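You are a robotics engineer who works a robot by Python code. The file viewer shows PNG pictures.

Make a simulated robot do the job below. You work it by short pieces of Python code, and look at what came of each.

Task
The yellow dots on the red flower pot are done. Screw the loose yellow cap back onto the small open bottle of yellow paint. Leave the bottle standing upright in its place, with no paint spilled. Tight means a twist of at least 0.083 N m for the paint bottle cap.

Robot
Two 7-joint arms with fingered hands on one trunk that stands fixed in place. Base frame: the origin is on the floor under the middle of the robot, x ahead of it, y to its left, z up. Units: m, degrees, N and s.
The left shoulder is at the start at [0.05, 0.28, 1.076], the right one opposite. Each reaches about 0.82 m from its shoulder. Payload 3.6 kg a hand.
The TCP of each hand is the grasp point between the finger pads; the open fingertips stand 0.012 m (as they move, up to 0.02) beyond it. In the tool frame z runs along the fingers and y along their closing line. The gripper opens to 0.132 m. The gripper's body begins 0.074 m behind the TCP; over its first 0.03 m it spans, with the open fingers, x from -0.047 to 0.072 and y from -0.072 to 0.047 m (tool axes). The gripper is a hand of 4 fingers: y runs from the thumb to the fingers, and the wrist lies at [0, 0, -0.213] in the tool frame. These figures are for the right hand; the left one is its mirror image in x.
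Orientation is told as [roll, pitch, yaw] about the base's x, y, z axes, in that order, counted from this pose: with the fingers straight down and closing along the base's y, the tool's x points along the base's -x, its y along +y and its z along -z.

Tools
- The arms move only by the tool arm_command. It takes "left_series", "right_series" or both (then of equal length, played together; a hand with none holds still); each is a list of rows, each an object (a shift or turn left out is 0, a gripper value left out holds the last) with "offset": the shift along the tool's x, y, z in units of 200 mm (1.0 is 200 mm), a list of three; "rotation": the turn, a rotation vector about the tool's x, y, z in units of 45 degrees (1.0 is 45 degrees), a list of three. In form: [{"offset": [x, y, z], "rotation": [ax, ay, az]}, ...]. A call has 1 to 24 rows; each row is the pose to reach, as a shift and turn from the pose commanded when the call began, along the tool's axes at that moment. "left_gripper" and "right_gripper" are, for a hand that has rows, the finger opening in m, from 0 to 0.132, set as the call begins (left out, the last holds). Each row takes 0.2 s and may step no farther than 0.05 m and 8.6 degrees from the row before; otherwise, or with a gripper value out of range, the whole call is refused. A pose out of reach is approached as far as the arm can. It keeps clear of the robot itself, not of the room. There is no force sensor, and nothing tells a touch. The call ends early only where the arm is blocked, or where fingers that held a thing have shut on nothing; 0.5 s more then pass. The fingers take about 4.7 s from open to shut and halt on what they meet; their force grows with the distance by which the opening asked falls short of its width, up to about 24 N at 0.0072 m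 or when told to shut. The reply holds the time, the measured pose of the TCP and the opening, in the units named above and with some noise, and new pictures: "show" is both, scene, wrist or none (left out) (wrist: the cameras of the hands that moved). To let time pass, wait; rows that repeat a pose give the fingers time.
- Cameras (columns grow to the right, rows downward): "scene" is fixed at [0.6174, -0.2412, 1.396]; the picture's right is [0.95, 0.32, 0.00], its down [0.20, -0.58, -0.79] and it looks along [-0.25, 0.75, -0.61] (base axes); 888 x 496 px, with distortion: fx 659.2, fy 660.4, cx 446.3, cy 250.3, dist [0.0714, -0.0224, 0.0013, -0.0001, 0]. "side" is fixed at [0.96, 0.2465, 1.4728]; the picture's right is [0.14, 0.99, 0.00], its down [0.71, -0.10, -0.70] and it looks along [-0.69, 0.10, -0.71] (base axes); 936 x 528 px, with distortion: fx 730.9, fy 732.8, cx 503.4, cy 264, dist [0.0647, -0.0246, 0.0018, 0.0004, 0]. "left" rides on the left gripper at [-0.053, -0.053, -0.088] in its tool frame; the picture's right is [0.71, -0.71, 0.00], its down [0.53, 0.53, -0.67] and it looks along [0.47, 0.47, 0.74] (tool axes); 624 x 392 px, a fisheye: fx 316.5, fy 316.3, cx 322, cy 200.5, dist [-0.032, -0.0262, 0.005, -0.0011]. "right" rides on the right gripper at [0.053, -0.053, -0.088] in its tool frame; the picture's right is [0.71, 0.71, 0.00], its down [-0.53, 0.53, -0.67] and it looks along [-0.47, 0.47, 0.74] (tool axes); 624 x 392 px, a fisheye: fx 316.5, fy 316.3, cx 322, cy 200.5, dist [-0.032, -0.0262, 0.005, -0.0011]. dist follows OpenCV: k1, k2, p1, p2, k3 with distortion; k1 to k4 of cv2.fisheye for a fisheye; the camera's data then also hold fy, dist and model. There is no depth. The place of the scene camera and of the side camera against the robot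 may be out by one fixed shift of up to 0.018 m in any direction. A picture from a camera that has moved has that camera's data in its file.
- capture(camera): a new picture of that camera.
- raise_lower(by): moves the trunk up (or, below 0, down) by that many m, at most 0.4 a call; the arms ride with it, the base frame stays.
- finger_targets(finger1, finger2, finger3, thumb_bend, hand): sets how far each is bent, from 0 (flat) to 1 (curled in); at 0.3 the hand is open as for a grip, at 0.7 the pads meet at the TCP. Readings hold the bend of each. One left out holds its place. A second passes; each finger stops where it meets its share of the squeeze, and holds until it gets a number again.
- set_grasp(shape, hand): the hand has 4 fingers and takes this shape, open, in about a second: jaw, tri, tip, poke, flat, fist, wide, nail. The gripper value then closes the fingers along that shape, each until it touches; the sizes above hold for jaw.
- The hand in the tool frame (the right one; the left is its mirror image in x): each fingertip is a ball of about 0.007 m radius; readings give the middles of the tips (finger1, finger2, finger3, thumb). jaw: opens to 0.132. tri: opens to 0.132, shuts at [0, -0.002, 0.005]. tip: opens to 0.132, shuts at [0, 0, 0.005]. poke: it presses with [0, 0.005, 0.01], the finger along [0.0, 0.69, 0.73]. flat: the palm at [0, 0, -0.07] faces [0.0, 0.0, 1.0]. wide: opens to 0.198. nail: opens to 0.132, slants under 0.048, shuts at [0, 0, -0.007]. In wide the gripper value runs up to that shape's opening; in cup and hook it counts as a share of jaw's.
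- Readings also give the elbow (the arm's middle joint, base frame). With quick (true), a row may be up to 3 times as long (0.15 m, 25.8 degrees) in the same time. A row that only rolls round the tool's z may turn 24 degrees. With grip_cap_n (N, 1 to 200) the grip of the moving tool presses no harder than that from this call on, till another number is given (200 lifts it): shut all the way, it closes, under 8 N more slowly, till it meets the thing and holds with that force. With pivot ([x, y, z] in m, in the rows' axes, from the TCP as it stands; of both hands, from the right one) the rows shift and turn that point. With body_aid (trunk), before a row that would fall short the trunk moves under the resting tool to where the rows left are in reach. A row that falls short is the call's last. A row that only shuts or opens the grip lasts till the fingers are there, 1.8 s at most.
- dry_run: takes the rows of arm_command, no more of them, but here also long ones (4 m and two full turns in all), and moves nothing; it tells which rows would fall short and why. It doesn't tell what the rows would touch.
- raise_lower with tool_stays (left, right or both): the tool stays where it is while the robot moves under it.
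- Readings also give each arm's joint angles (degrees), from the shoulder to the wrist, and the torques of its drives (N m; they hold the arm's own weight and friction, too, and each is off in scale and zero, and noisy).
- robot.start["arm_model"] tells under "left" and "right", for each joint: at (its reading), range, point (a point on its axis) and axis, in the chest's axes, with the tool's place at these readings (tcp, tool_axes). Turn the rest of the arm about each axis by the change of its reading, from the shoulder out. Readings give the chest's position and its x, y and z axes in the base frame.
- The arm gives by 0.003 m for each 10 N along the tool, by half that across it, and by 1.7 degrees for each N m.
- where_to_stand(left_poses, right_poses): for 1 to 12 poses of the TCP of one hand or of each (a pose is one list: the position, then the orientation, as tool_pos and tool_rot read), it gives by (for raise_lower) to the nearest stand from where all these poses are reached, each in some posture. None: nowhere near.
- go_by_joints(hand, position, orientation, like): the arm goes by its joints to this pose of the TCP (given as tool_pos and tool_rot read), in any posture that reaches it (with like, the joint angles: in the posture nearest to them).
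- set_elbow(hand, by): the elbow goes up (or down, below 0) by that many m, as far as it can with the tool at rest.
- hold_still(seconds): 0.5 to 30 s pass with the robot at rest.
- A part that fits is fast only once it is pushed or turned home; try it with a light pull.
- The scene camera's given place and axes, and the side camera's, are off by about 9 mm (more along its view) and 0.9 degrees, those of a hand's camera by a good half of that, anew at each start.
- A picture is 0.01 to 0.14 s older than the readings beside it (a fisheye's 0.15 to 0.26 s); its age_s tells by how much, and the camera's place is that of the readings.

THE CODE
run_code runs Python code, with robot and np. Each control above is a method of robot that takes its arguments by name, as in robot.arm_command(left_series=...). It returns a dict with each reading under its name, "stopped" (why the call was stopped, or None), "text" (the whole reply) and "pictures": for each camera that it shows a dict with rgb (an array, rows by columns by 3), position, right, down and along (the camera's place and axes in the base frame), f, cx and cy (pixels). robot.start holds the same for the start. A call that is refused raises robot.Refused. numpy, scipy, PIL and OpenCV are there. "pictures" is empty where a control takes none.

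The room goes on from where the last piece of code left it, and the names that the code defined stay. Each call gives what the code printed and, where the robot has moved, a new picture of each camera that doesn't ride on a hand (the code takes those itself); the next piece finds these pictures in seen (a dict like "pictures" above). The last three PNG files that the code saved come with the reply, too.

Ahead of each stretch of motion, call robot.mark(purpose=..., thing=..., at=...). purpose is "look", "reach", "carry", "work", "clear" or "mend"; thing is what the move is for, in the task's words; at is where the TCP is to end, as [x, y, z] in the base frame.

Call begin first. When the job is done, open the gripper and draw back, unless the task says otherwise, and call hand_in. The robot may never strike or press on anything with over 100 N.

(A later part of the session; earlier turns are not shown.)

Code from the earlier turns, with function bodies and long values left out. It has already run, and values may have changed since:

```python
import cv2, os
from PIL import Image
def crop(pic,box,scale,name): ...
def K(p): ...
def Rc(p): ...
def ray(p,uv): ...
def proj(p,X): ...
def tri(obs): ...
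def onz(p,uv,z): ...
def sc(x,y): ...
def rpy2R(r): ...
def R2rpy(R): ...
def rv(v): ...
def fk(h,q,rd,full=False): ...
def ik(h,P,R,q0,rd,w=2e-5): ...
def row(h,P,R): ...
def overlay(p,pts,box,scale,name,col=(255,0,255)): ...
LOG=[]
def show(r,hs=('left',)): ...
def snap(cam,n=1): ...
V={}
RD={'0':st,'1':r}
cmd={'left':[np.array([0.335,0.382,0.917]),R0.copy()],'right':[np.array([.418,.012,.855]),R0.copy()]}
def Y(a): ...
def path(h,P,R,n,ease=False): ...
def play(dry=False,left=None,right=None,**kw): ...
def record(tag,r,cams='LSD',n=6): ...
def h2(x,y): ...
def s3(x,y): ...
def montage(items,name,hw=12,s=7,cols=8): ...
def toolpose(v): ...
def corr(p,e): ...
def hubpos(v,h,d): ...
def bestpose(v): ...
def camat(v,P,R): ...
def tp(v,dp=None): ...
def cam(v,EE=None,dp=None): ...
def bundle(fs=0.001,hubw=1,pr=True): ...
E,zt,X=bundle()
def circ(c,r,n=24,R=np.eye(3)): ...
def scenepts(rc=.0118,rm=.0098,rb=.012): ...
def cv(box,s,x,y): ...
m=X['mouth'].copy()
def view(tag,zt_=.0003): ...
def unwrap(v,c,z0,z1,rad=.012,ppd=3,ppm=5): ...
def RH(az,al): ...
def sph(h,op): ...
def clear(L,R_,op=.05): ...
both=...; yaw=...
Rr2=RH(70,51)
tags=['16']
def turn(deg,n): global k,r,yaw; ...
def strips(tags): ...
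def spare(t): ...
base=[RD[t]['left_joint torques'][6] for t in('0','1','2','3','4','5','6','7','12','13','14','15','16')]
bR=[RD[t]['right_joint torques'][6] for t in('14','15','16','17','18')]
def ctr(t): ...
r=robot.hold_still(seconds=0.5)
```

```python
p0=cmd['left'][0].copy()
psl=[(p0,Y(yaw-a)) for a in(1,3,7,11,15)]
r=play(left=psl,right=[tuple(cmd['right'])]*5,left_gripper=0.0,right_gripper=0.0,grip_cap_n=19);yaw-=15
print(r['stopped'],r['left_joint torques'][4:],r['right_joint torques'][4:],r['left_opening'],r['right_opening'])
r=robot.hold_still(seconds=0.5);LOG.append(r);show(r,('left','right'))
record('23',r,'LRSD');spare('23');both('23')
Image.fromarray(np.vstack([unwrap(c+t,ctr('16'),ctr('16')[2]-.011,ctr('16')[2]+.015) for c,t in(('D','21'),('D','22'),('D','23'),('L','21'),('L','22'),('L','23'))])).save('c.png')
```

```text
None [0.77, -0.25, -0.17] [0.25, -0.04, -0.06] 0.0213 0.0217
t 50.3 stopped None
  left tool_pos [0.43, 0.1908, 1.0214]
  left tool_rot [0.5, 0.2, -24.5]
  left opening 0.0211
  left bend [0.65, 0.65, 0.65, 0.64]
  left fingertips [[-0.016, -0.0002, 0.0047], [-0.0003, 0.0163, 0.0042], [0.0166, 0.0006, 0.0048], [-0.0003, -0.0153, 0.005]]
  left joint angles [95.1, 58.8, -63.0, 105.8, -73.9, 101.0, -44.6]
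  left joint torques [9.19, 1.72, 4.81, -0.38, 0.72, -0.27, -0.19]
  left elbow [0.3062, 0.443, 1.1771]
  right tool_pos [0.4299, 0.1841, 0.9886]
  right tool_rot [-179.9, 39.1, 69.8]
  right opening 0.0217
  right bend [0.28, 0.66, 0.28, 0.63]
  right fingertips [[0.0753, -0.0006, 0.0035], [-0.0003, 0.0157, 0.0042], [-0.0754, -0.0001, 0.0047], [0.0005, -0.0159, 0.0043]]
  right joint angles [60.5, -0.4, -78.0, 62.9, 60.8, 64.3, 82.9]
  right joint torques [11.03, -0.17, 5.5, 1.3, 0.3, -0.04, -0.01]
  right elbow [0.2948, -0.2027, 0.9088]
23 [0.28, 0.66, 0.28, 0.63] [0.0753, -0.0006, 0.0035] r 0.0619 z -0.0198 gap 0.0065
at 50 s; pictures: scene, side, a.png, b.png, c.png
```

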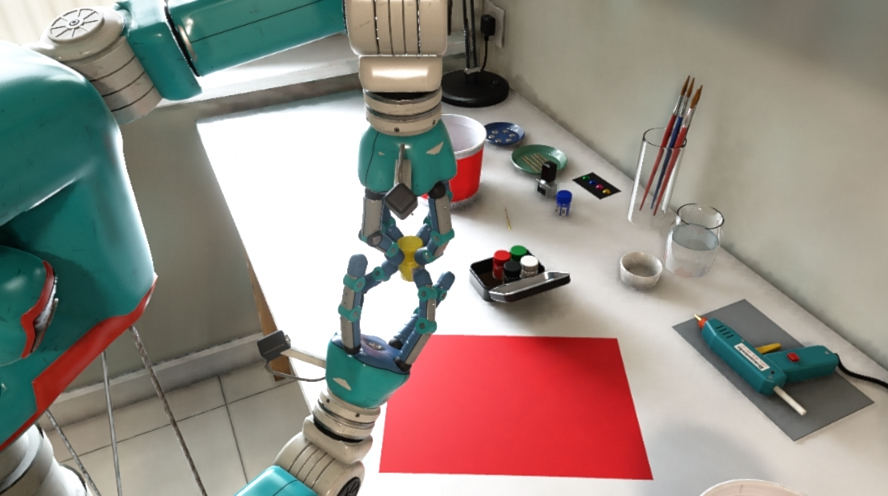

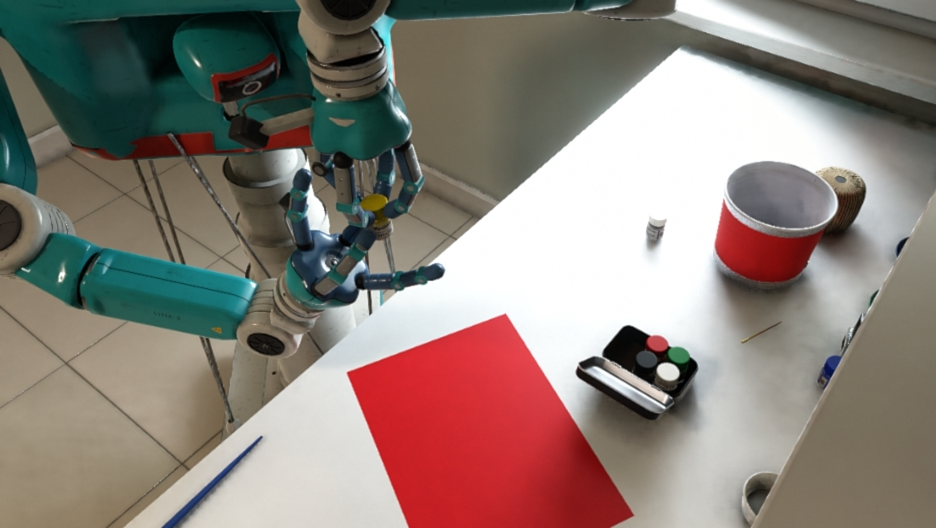

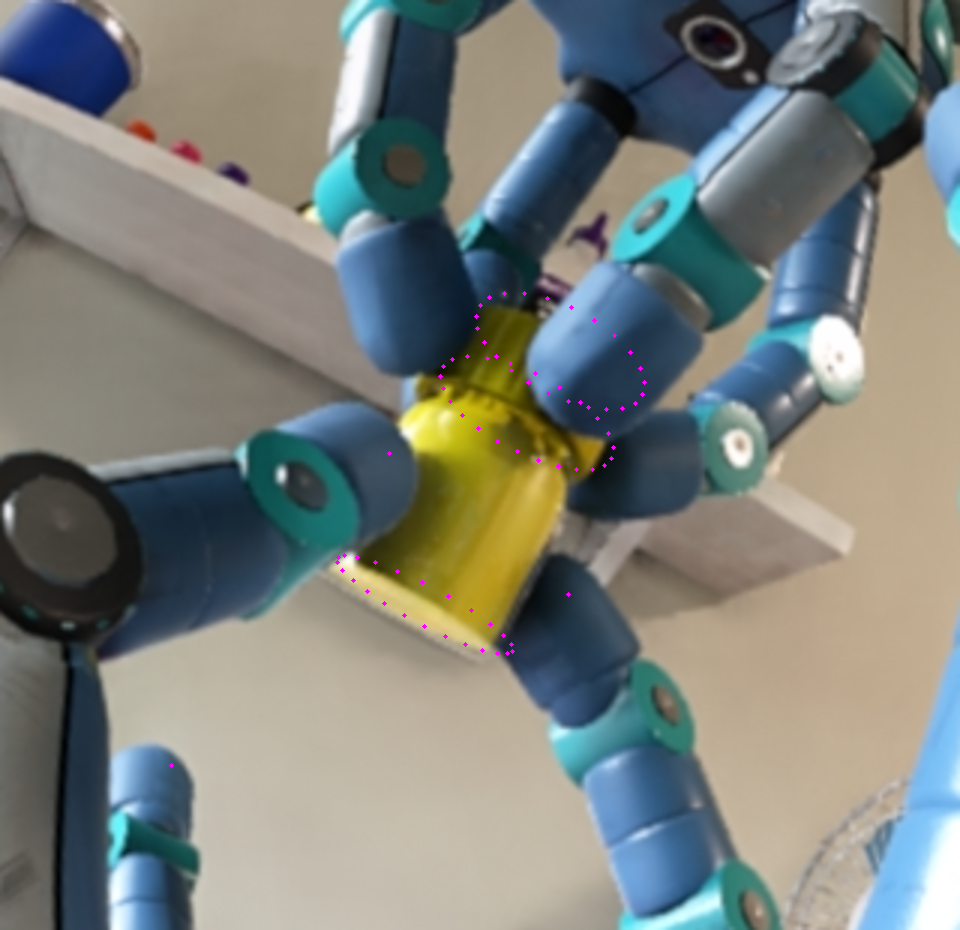

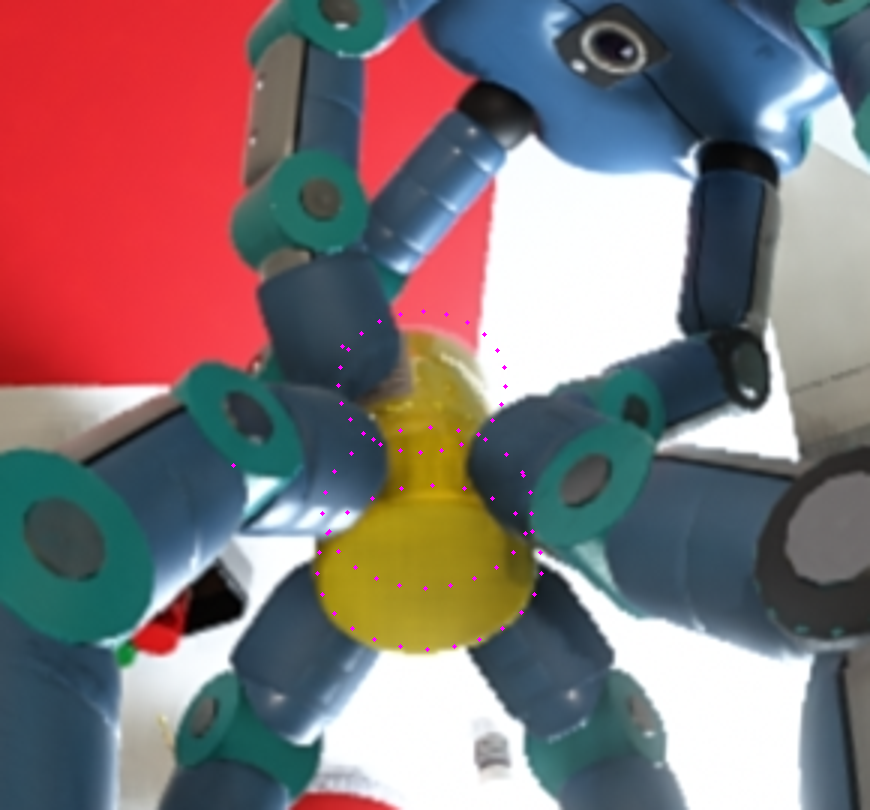

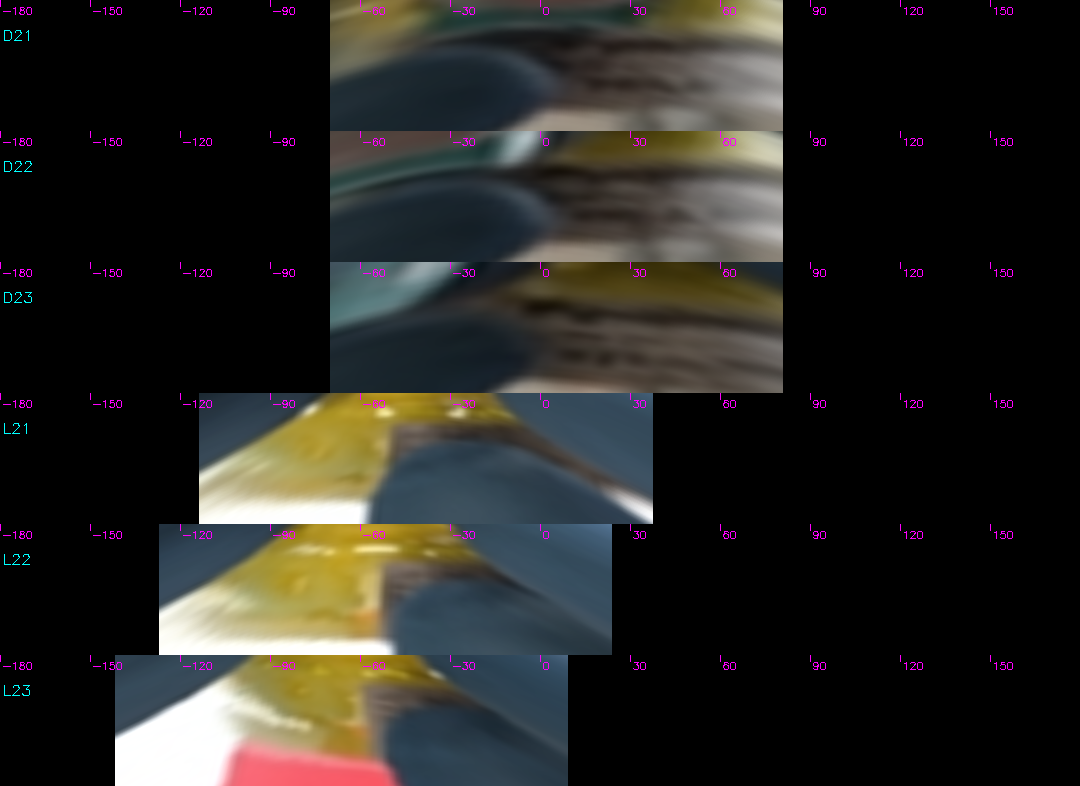

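```python
hd=np.array([np.cos(np.radians(70)),np.sin(np.radians(70)),0]);back=cmd['right'][0]-hd*.07
robot.mark(purpose='clear',thing='bottle of yellow paint',at=back.tolist())
r=play(right=[tuple(cmd['right'])],right_gripper=0.045);print(r['right_opening'],r['left_opening'],r['left_joint torques'][4:],r['right_joint torques'][4:])
if r['right_opening']>.035:
    r=play(right=path('right',back,Rr2,5,True));show(r,('left','right'))
record('24',r,'LRSD');both('24')
```

```text
0.0444 0.0212 [-0.03, -0.02, -0.02] [0.04, 0.6, -0.12]
t 53.3 stopped None
  left tool_pos [0.4301, 0.1909, 1.0223]
  left tool_rot [0.2, 0.1, -24.8]
  left opening 0.0215
  left bend [0.65, 0.64, 0.65, 0.64]
  left fingertips [[-0.016, 0.0, 0.0034], [-0.0007, 0.0163, 0.005], [0.0166, 0.0006, 0.0048], [0.0004, -0.015, 0.0041]]
  left joint angles [95.2, 58.8, -62.9, 105.7, -73.6, 100.9, -44.8]
  left joint torques [8.7, 2.42, 3.88, -0.89, -0.01, -0.03, 0.01]
  left elbow [0.3062, 0.443, 1.1771]
  right tool_pos [0.406, 0.1194, 0.9903]
  right tool_rot [-179.9, 39.4, 70.3]
  right opening 0.0444
  right bend [0.06, 0.57, 0.05, 0.56]
  right fingertips [[0.0948, -0.0002, -0.0085], [-0.0001, 0.0286, 0.0048], [-0.0959, 0.0005, -0.0095], [-0.0002, -0.029, 0.0055]]
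  right joint angles [55.6, 12.8, -79.1, 82.8, 61.5, 61.9, 76.8]
  right joint torques [11.57, 0.18, 6.24, 1.89, -0.12, 0.71, -0.1]
  right elbow [0.2959, -0.2847, 0.8958]
at 53 s; pictures: scene, side, a.png, b.png, c.png
```

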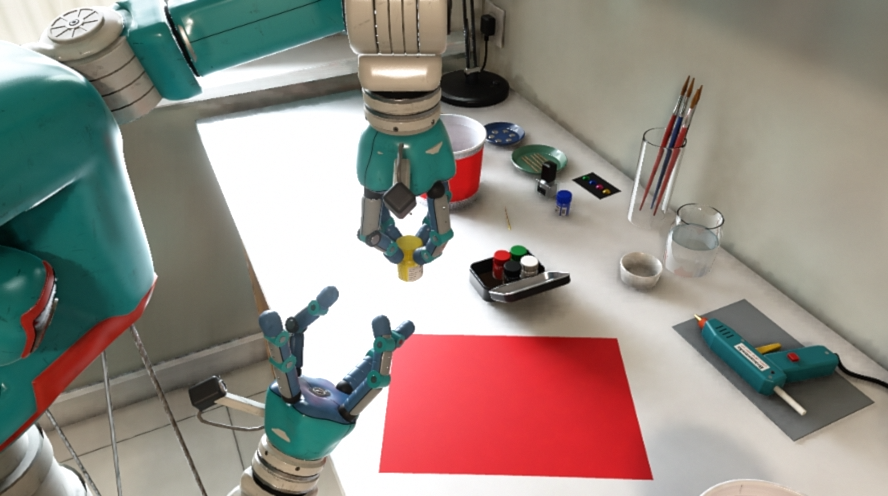

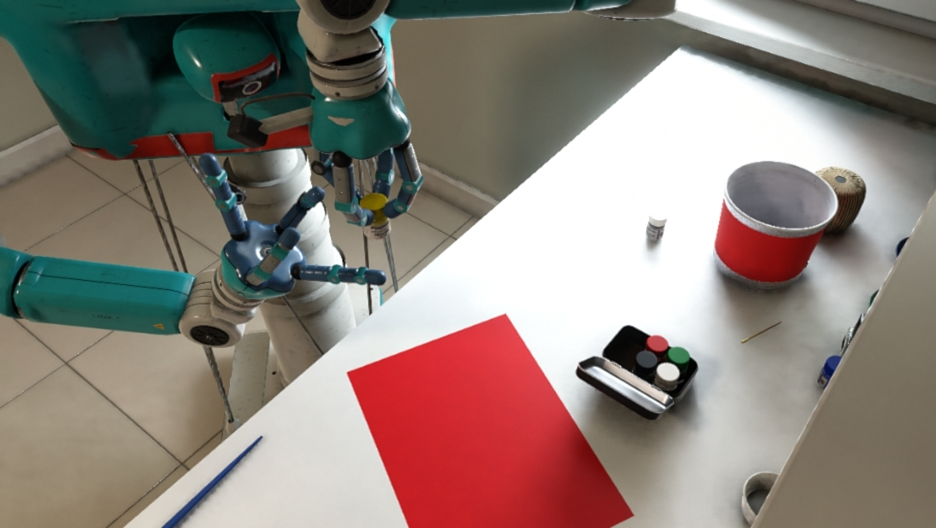

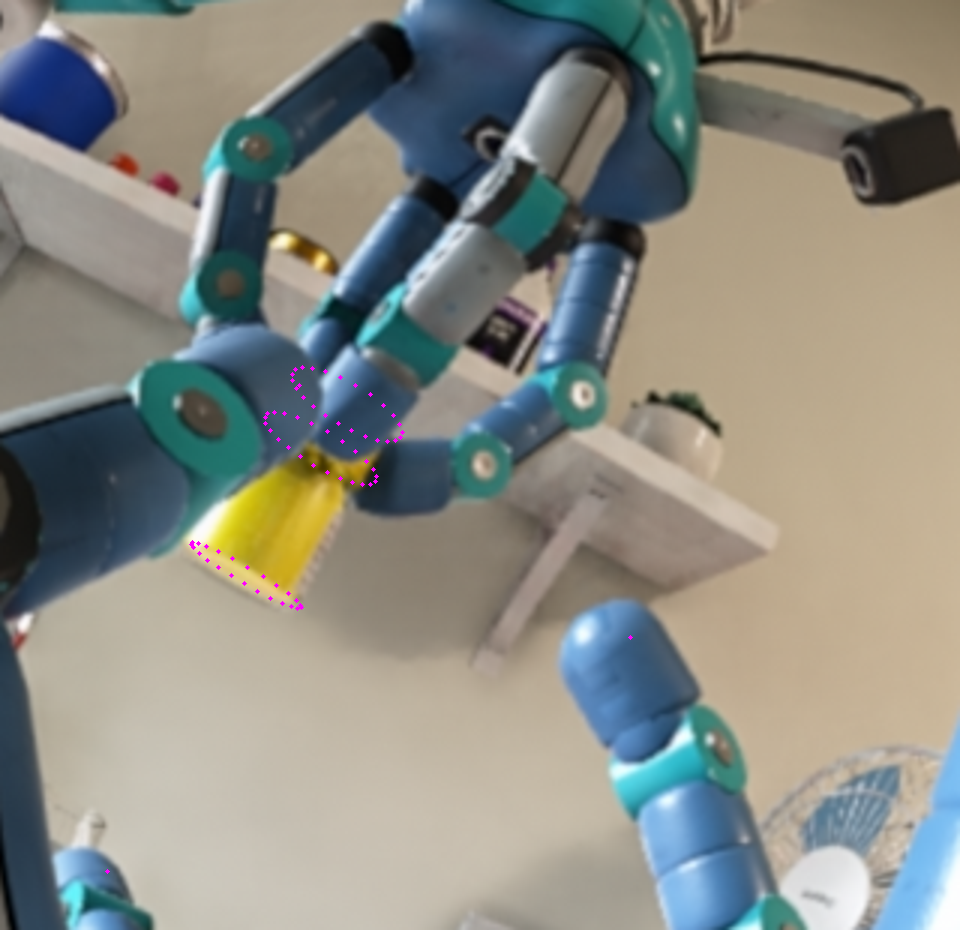

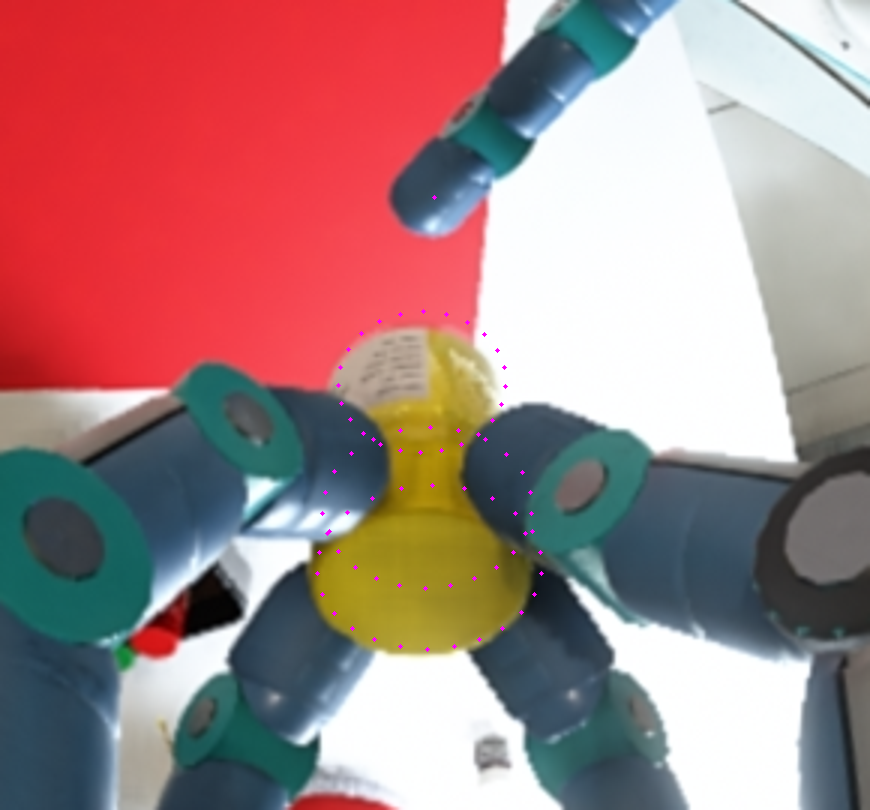

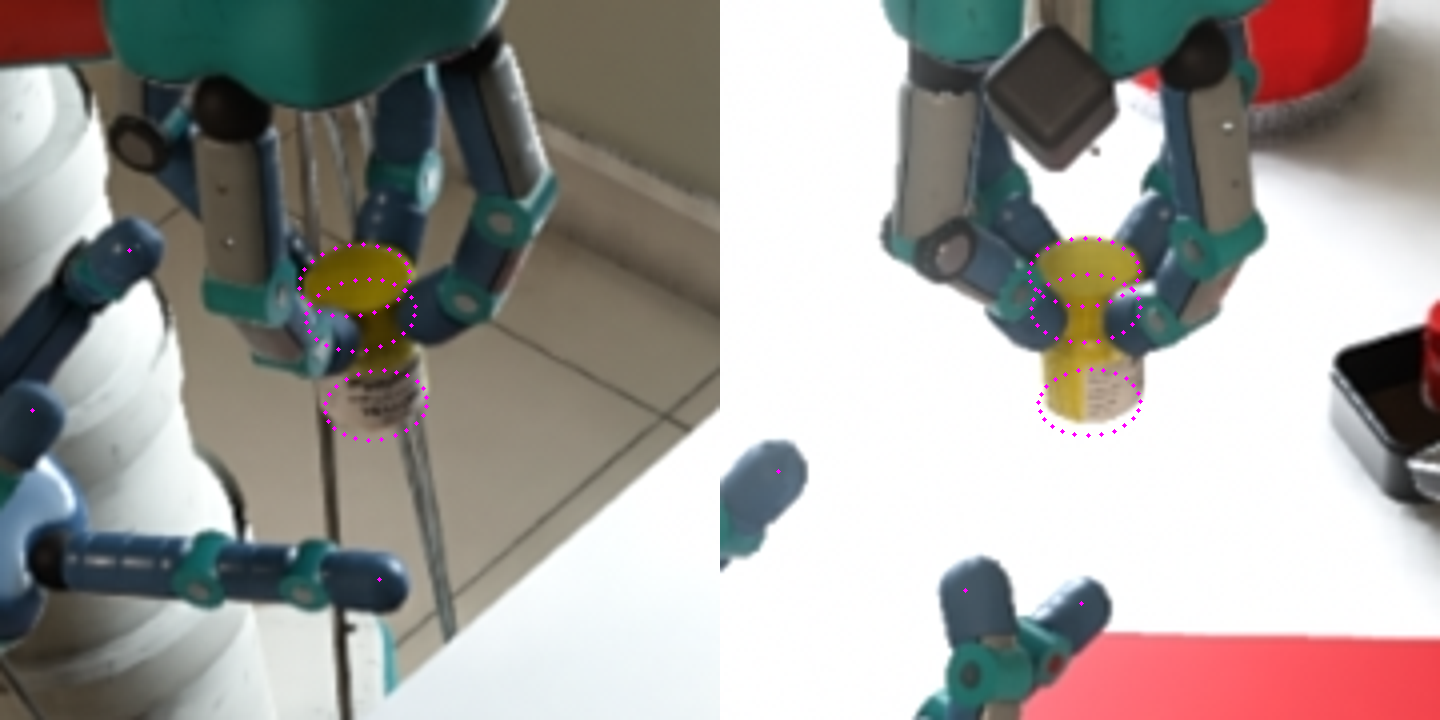

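```python
YE=245;p0=cmd['left'][0].copy();pe=np.array([m[0]+.0004,m[1]+.001,.797])
B=[p0,p0+[.02,.12,0],np.array([pe[0],pe[1],.97]),pe]
N=33;ps=[]
for i in range(1,N+1):
    s=i/N;u_=.25*s+.75*(3*s*s-2*s**3)
    p=(1-u_)**3*B[0]+3*u_*(1-u_)**2*B[1]+3*u_*u_*(1-u_)*B[2]+u_**3*B[3]
    ps.append((p,Y(yaw+(YE-yaw)*s)))
print(np.array([p for p,_ in ps])[-14:])
robot.mark(purpose='carry',thing='bottle of yellow paint',at=[m[0],m[1],0.787])
t_=play(True,left=ps[:21]);print(t_)
if t_.startswith('every'):
    r=play(left=ps[:21]);print(r['stopped'],r['left_opening'],r['left_joint angles'])
    t_=play(True,left=ps[21:]+[(pe-[0,0,.013],Y(YE))]);print(t_)
    if t_.startswith('every') and not r['stopped']:
        r=play(left=ps[21:]);yaw=YE;show(r);record('25',r);view('25')
```

```text
[[0.4977 0.4988 0.939 ]
 [0.5016 0.5148 0.9271]
 [0.5051 0.5292 0.9147]
 [0.5081 0.5417 0.9019]
 [0.5107 0.5524 0.8888]
 [0.5129 0.5612 0.8757]
 [0.5146 0.5683 0.8627]
 [0.516  0.5736 0.8502]
 [0.5169 0.5775 0.8382]
 [0.5176 0.5802 0.8272]
 [0.518  0.5818 0.8173]
 [0.5182 0.5827 0.8088]
 [0.5183 0.583  0.8019]
 [0.5183 0.5831 0.797 ]]
every row is in reach
left fingertips at the last pose, as now bent (base frame): [[0.488, 0.523, 0.923], [0.492, 0.5, 0.922], [0.514, 0.505, 0.922], [0.509, 0.527, 0.923]]
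None 0.021 [82.1, 82.6, -78.6, 76.5, -77.8, 86.8, 67.9]
every row is in reach
left fingertips at the last pose, as now bent (base frame): [[0.511, 0.568, 0.78], [0.532, 0.576, 0.78], [0.524, 0.597, 0.78], [0.503, 0.589, 0.779]]
t 60.9 stopped None
  left tool_pos [0.5182, 0.5823, 0.7963]
  left tool_rot [0.2, 0.2, -115.0]
  left opening 0.0213
  left bend [0.65, 0.65, 0.65, 0.64]
  left fingertips [[-0.016, 0.0, 0.0034], [0.0001, 0.0156, 0.0041], [0.016, -0.0003, 0.0038], [0.0003, -0.0174, 0.0049]]
  left joint angles [71.8, 72.5, -86.8, 54.3, -73.4, 71.8, 149.0]
  left joint torques [8.2, 7.04, 2.84, -1.33, 0.0, 0.05, -0.04]
  left elbow [0.2437, 0.5253, 1.0905]
TCP [0.5184 0.5823 0.7963] [   0.1965    0.1452 -115.0436] err [ 0.0001 -0.0008 -0.0007]
at 61 s; pictures: scene, side, a.png, b.png, c.png
```

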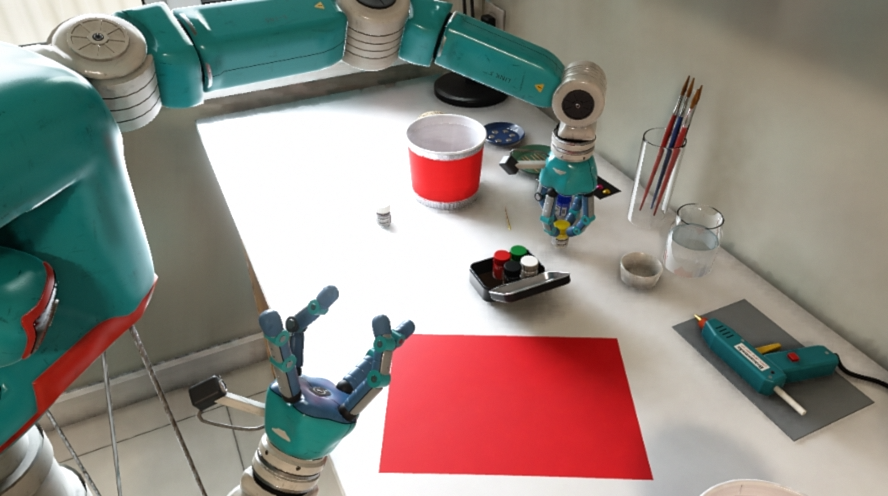

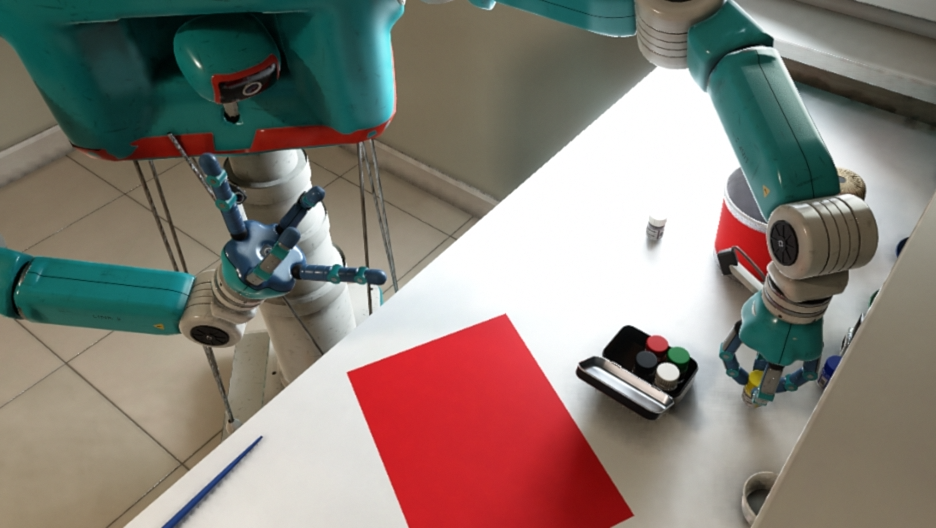

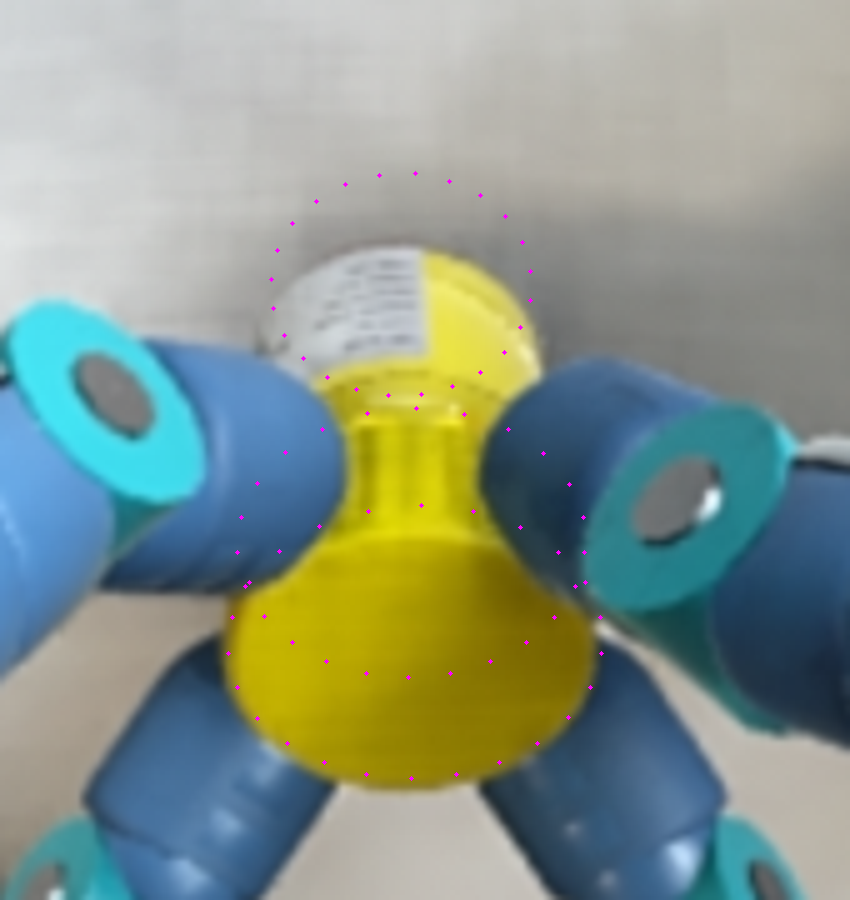

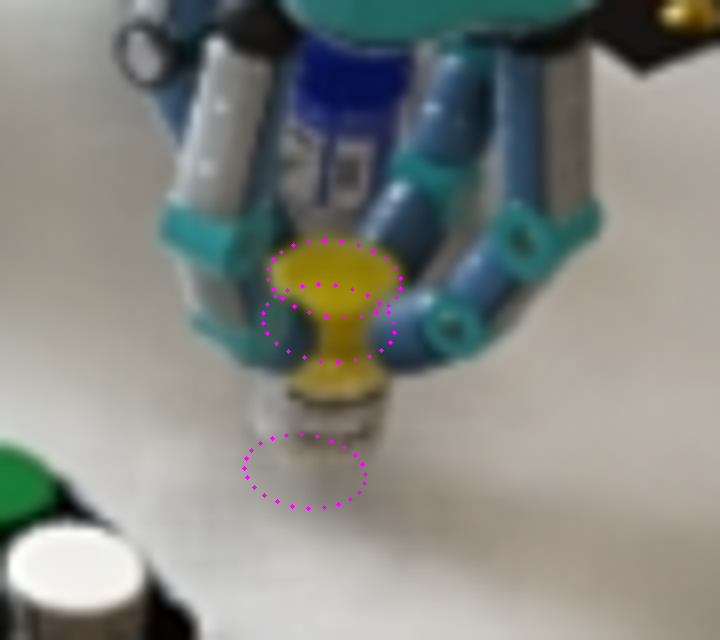

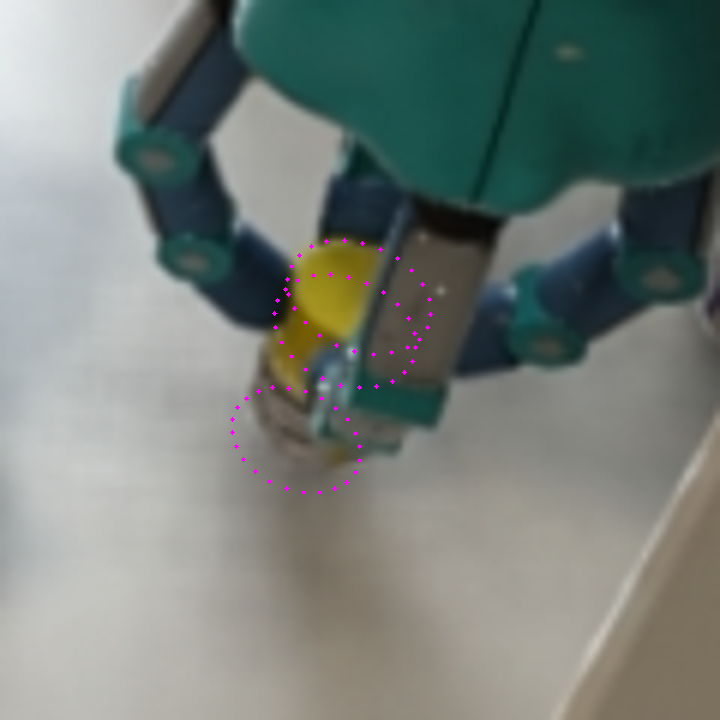

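```python
p0=cmd['left'][0].copy()
r=play(left=[(np.array([p0[0]-.0003,p0[1]-.0002,z]),Y(YE)) for z in(.794,.791,.789,.7877,.787)]);show(r);record('26',r);view('26')
```

```text
t 62.4 stopped None
  left tool_pos [0.5186, 0.5827, 0.7866]
  left tool_rot [0.3, 0.1, -115.1]
  left opening 0.0215
  left bend [0.65, 0.65, 0.65, 0.64]
  left fingertips [[-0.016, 0.0, 0.0034], [0.0001, 0.0156, 0.0041], [0.016, -0.0003, 0.0038], [0.0, -0.0153, 0.0039]]
  left joint angles [70.8, 72.0, -86.8, 54.0, -73.3, 70.8, 148.8]
  left joint torques [7.05, 6.84, 2.35, -1.43, -0.03, 0.06, -0.05]
  left elbow [0.2436, 0.5257, 1.0876]
TCP [0.5176 0.5816 0.7865] [   0.2422    0.0913 -115.2028] err [-0.0004 -0.0013 -0.0005]
at 62 s; pictures: scene, side, a.png, b.png, c.png
```

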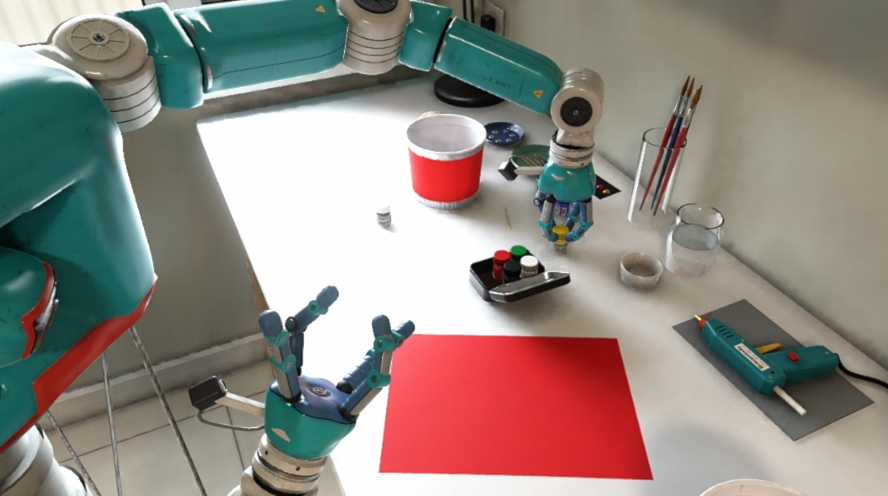

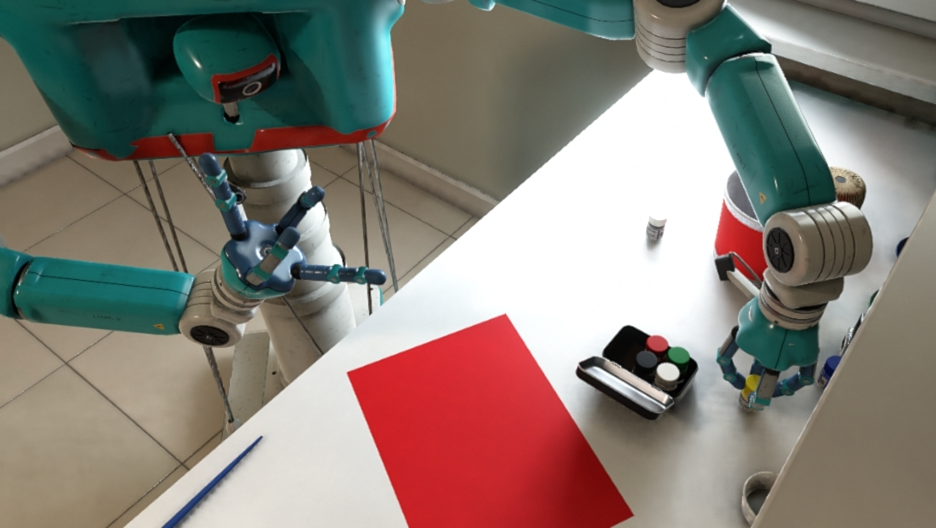

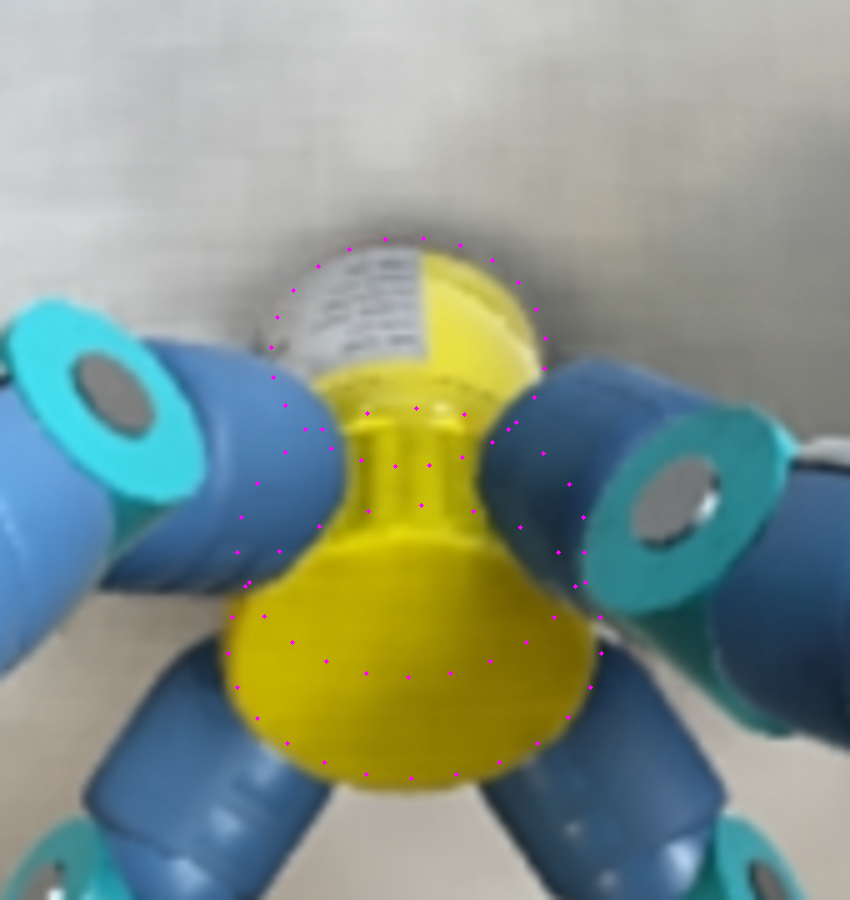

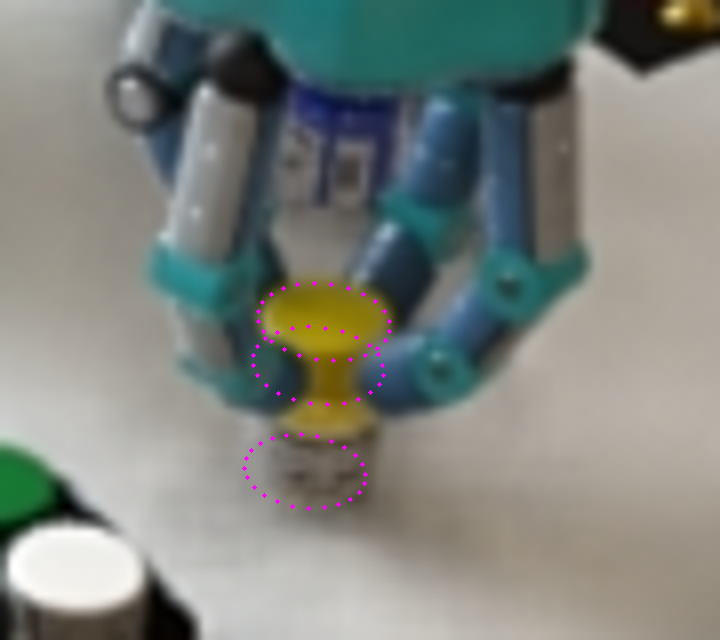

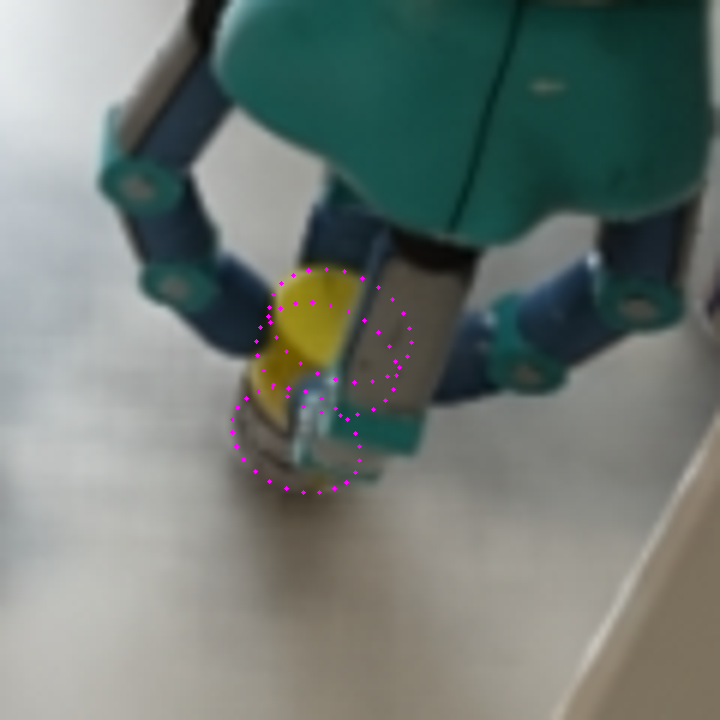

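```python
p0=cmd['left'][0].copy();end=np.array([.44,.48,.93])
robot.mark(purpose='clear',thing='bottle of yellow paint',at=end.tolist())
r=play(left=[(p0,Y(YE))],left_gripper=0.046);print(r['left_opening'])
if r['left_opening']>.038:
    ps=[]
    for s,z in((0,.795),(0,.81),(.03,.832),(.14,.858),(.34,.884),(.58,.905),(.8,.92),(.94,.927),(1,.93)):
        p=p0+(end-p0)*s;p[2]=z;ps.append((p,Y(YE)))
    r=play(left=ps);show(r)
record('27',r,'LSD',8)
def pair(c,box,s,name): Image.fromarray(np.hstack([np.array(Image.fromarray(V[c+t]['rgb']).crop(box).resize((int((box[2]-box[0])*s),int((box[3]-box[1])*s)),Image.BICUBIC)) for t in('1','27')])).save(name)
pair('S',(460,150,730,310),2.7,'a.png');pair('D',(715,355,835,475),6,'b.png')
overlay(cam('L27'),np.vstack([circ([m[0],m[1],.7875],.0125),circ([m[0],m[1],zt],.012)]),(0,0,624,392),2,'c.png')
```

```text
0.0465
t 66.0 stopped None
  left tool_pos [0.4394, 0.4786, 0.9305]
  left tool_rot [-0.1, 0.0, -115.2]
  left opening 0.0472
  left bend [0.56, 0.56, 0.56, 0.56]
  left fingertips [[-0.0294, -0.0005, 0.0045], [0.0, 0.0304, 0.0057], [0.0283, -0.0006, 0.0047], [-0.0004, -0.0303, 0.0046]]
  left joint angles [122.8, 88.8, -131.9, 97.4, -65.8, 69.6, 172.3]
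  left joint torques [6.27, -3.73, 3.87, -2.4, 0.02, 0.03, -0.06]
  left elbow [0.1713, 0.5352, 1.2338]
at 66 s; pictures: scene, side, a.png, b.png, c.png
```

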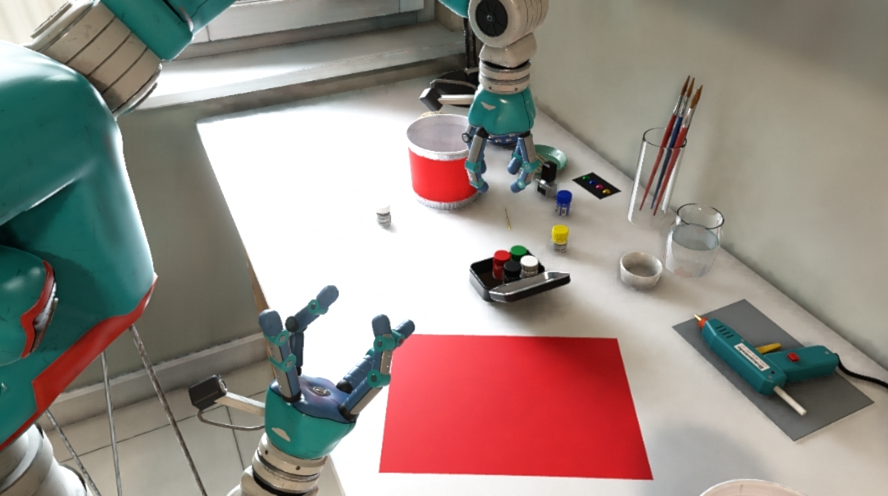

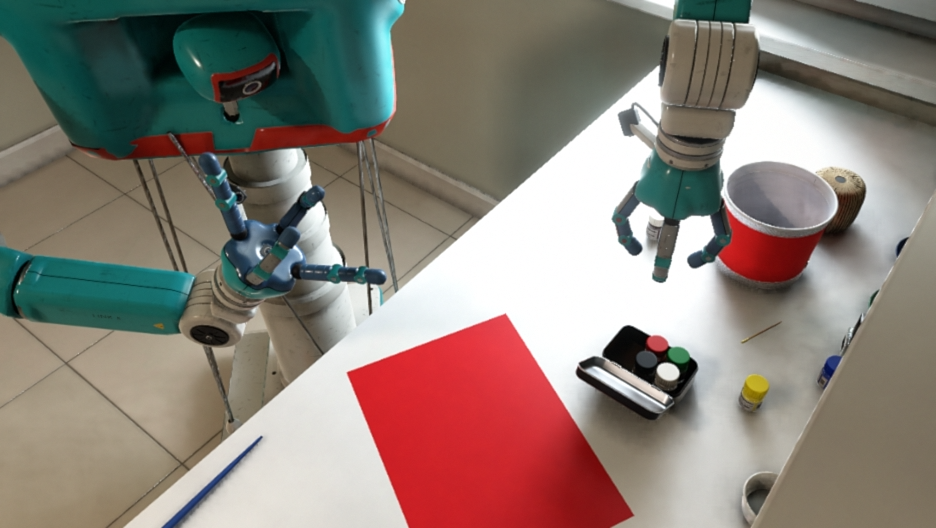

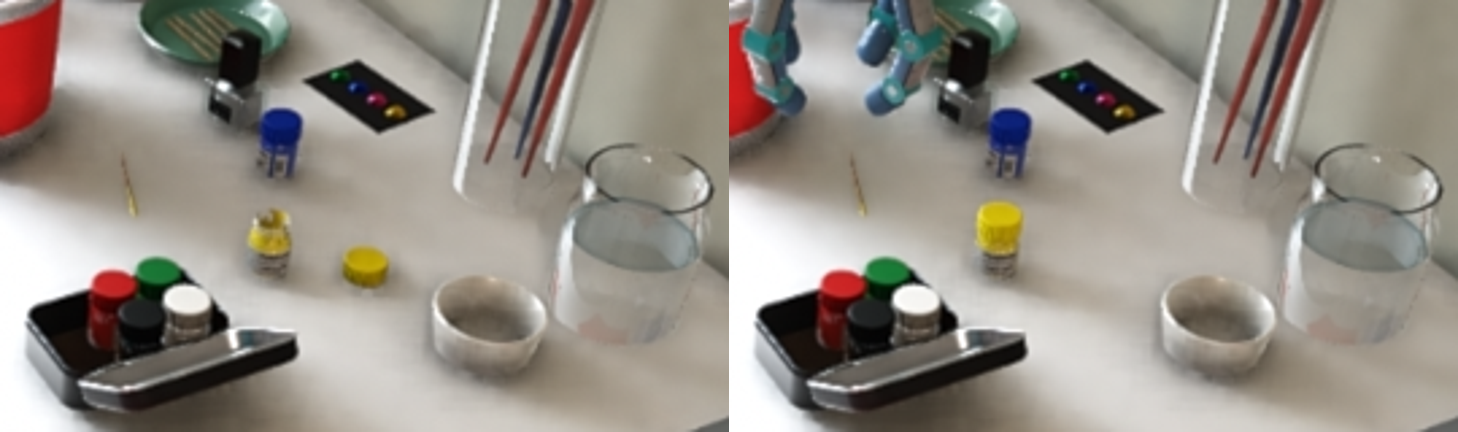

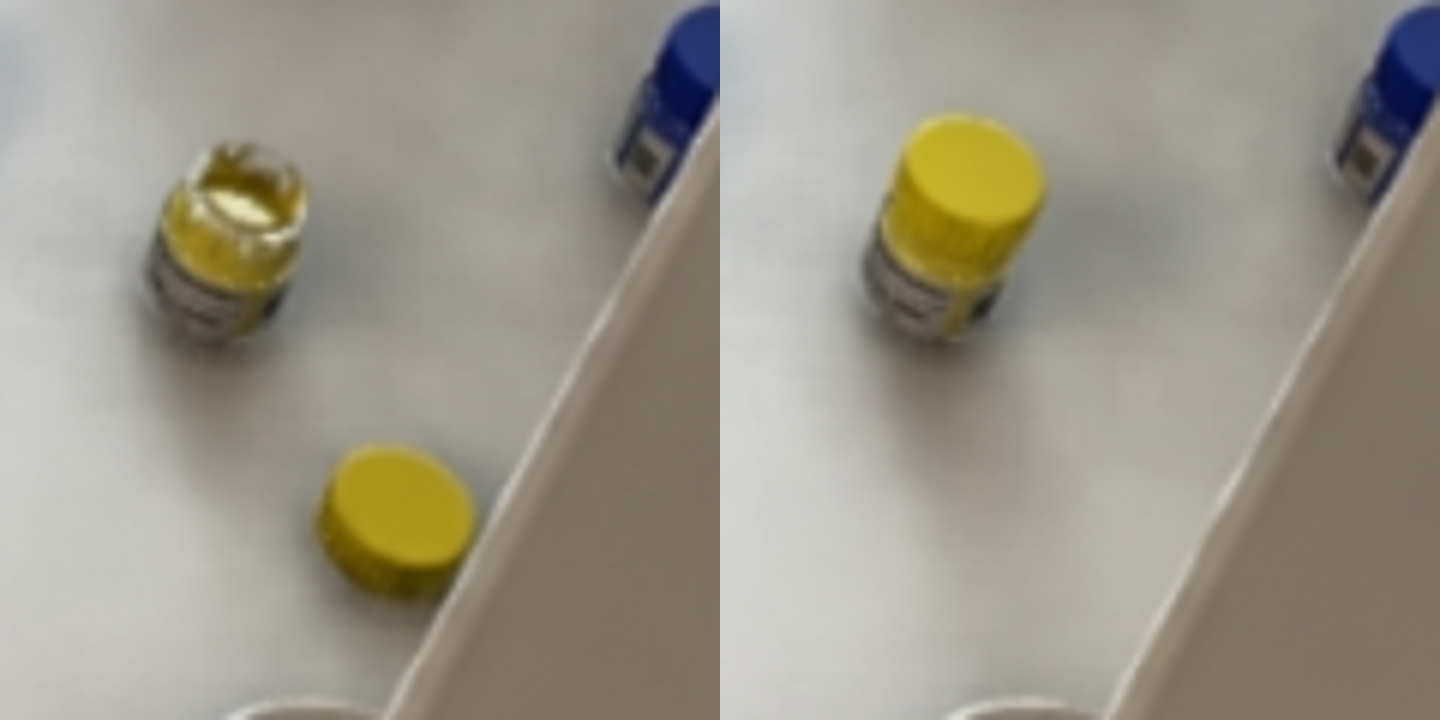

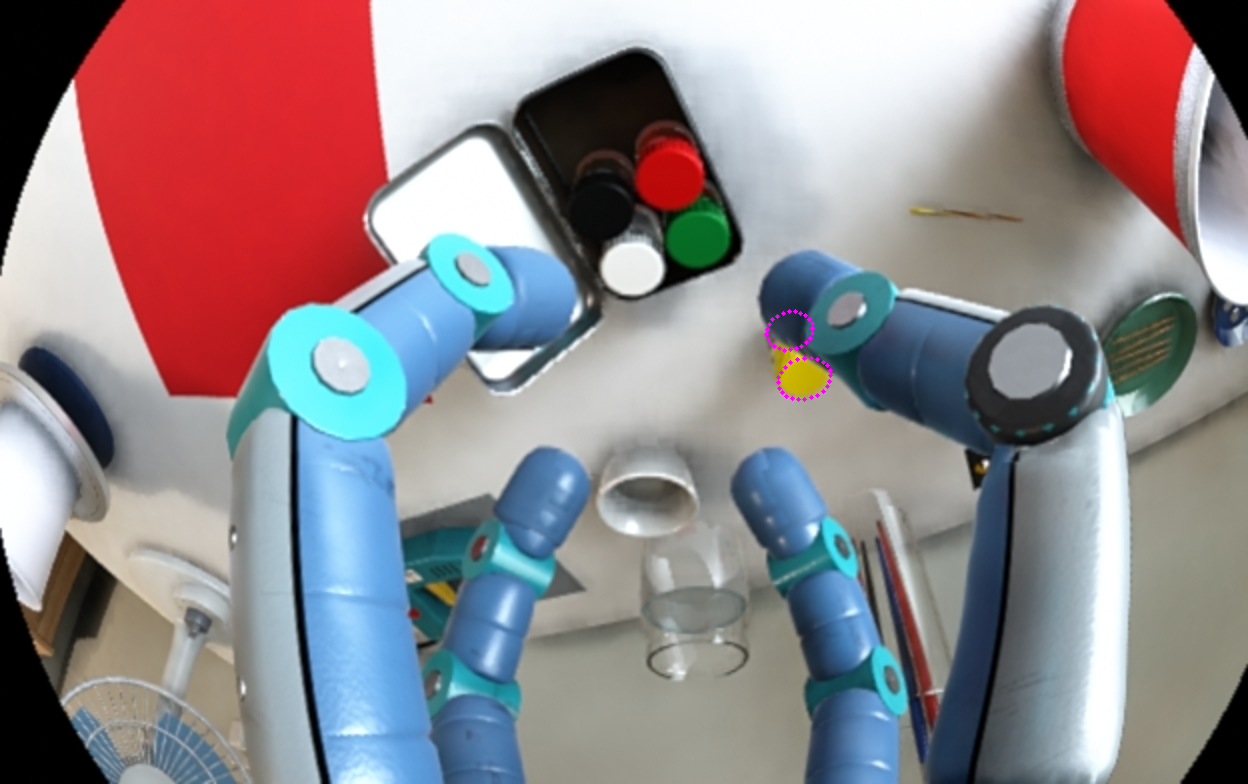

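```python
print('yellow cap top',*tri([(cam('D27'),cv((715,355),6,973-720,170)),(cam('S27'),cv((460,150),2.7,1001-729,214)),(cam('L27'),h2(804,377))]),'start mouth',m,'closed ones in tin',X['white'][2],X['red'][2])
for c,n_ in(('S','a.png'),('D','b.png')):
    a=cv2.cvtColor(V[c+'0']['rgb'],cv2.COLOR_RGB2GRAY);b=cv2.cvtColor(V[c+'27']['rgb'],cv2.COLOR_RGB2GRAY);Image.fromarray(np.dstack([a,b,b])).save(n_)
print([x['stopped'] for x in LOG if x['stopped']])
```

```text
yellow cap top [0.5175 0.582  0.7873] [0.0001, 0.0004, 0.0004] start mouth [0.5179 0.5821 0.7837] closed ones in tin 0.788549042017676 0.7885508012535724
[]
at 66 s; pictures: a.png, b.png
```

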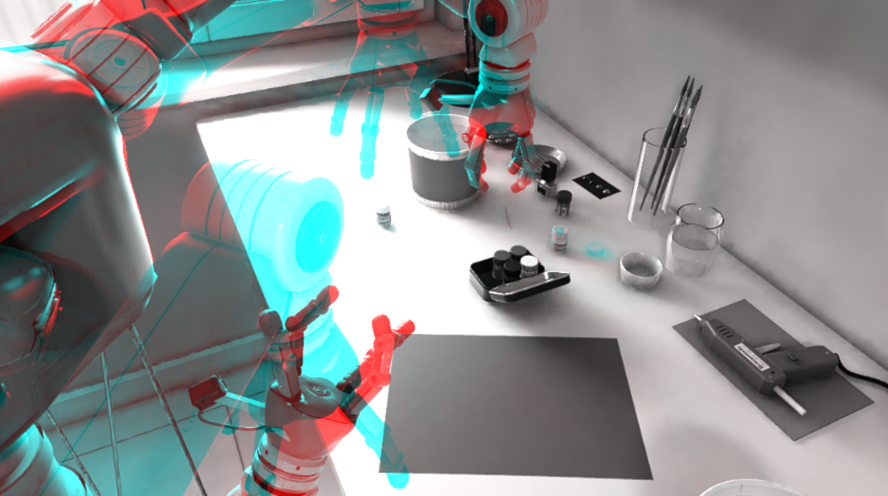

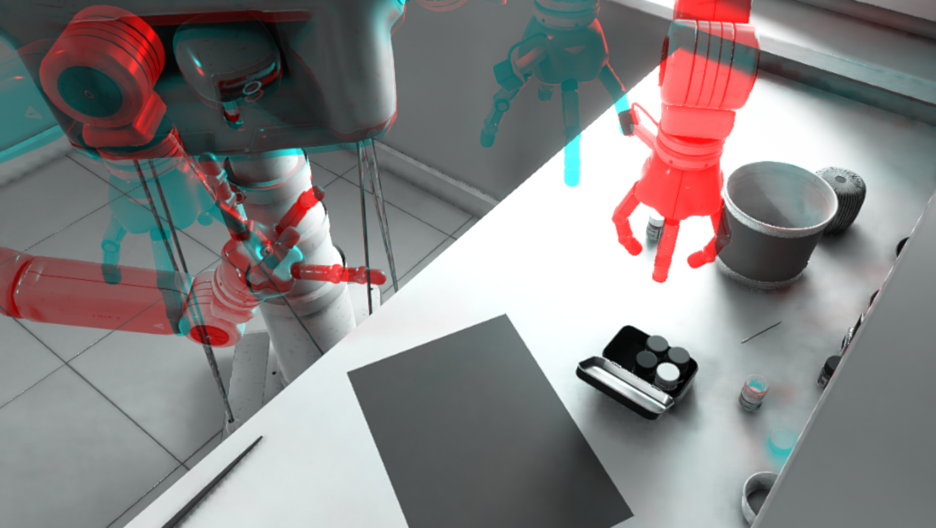

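Request:
hand_in()

```text
Handed in.
```

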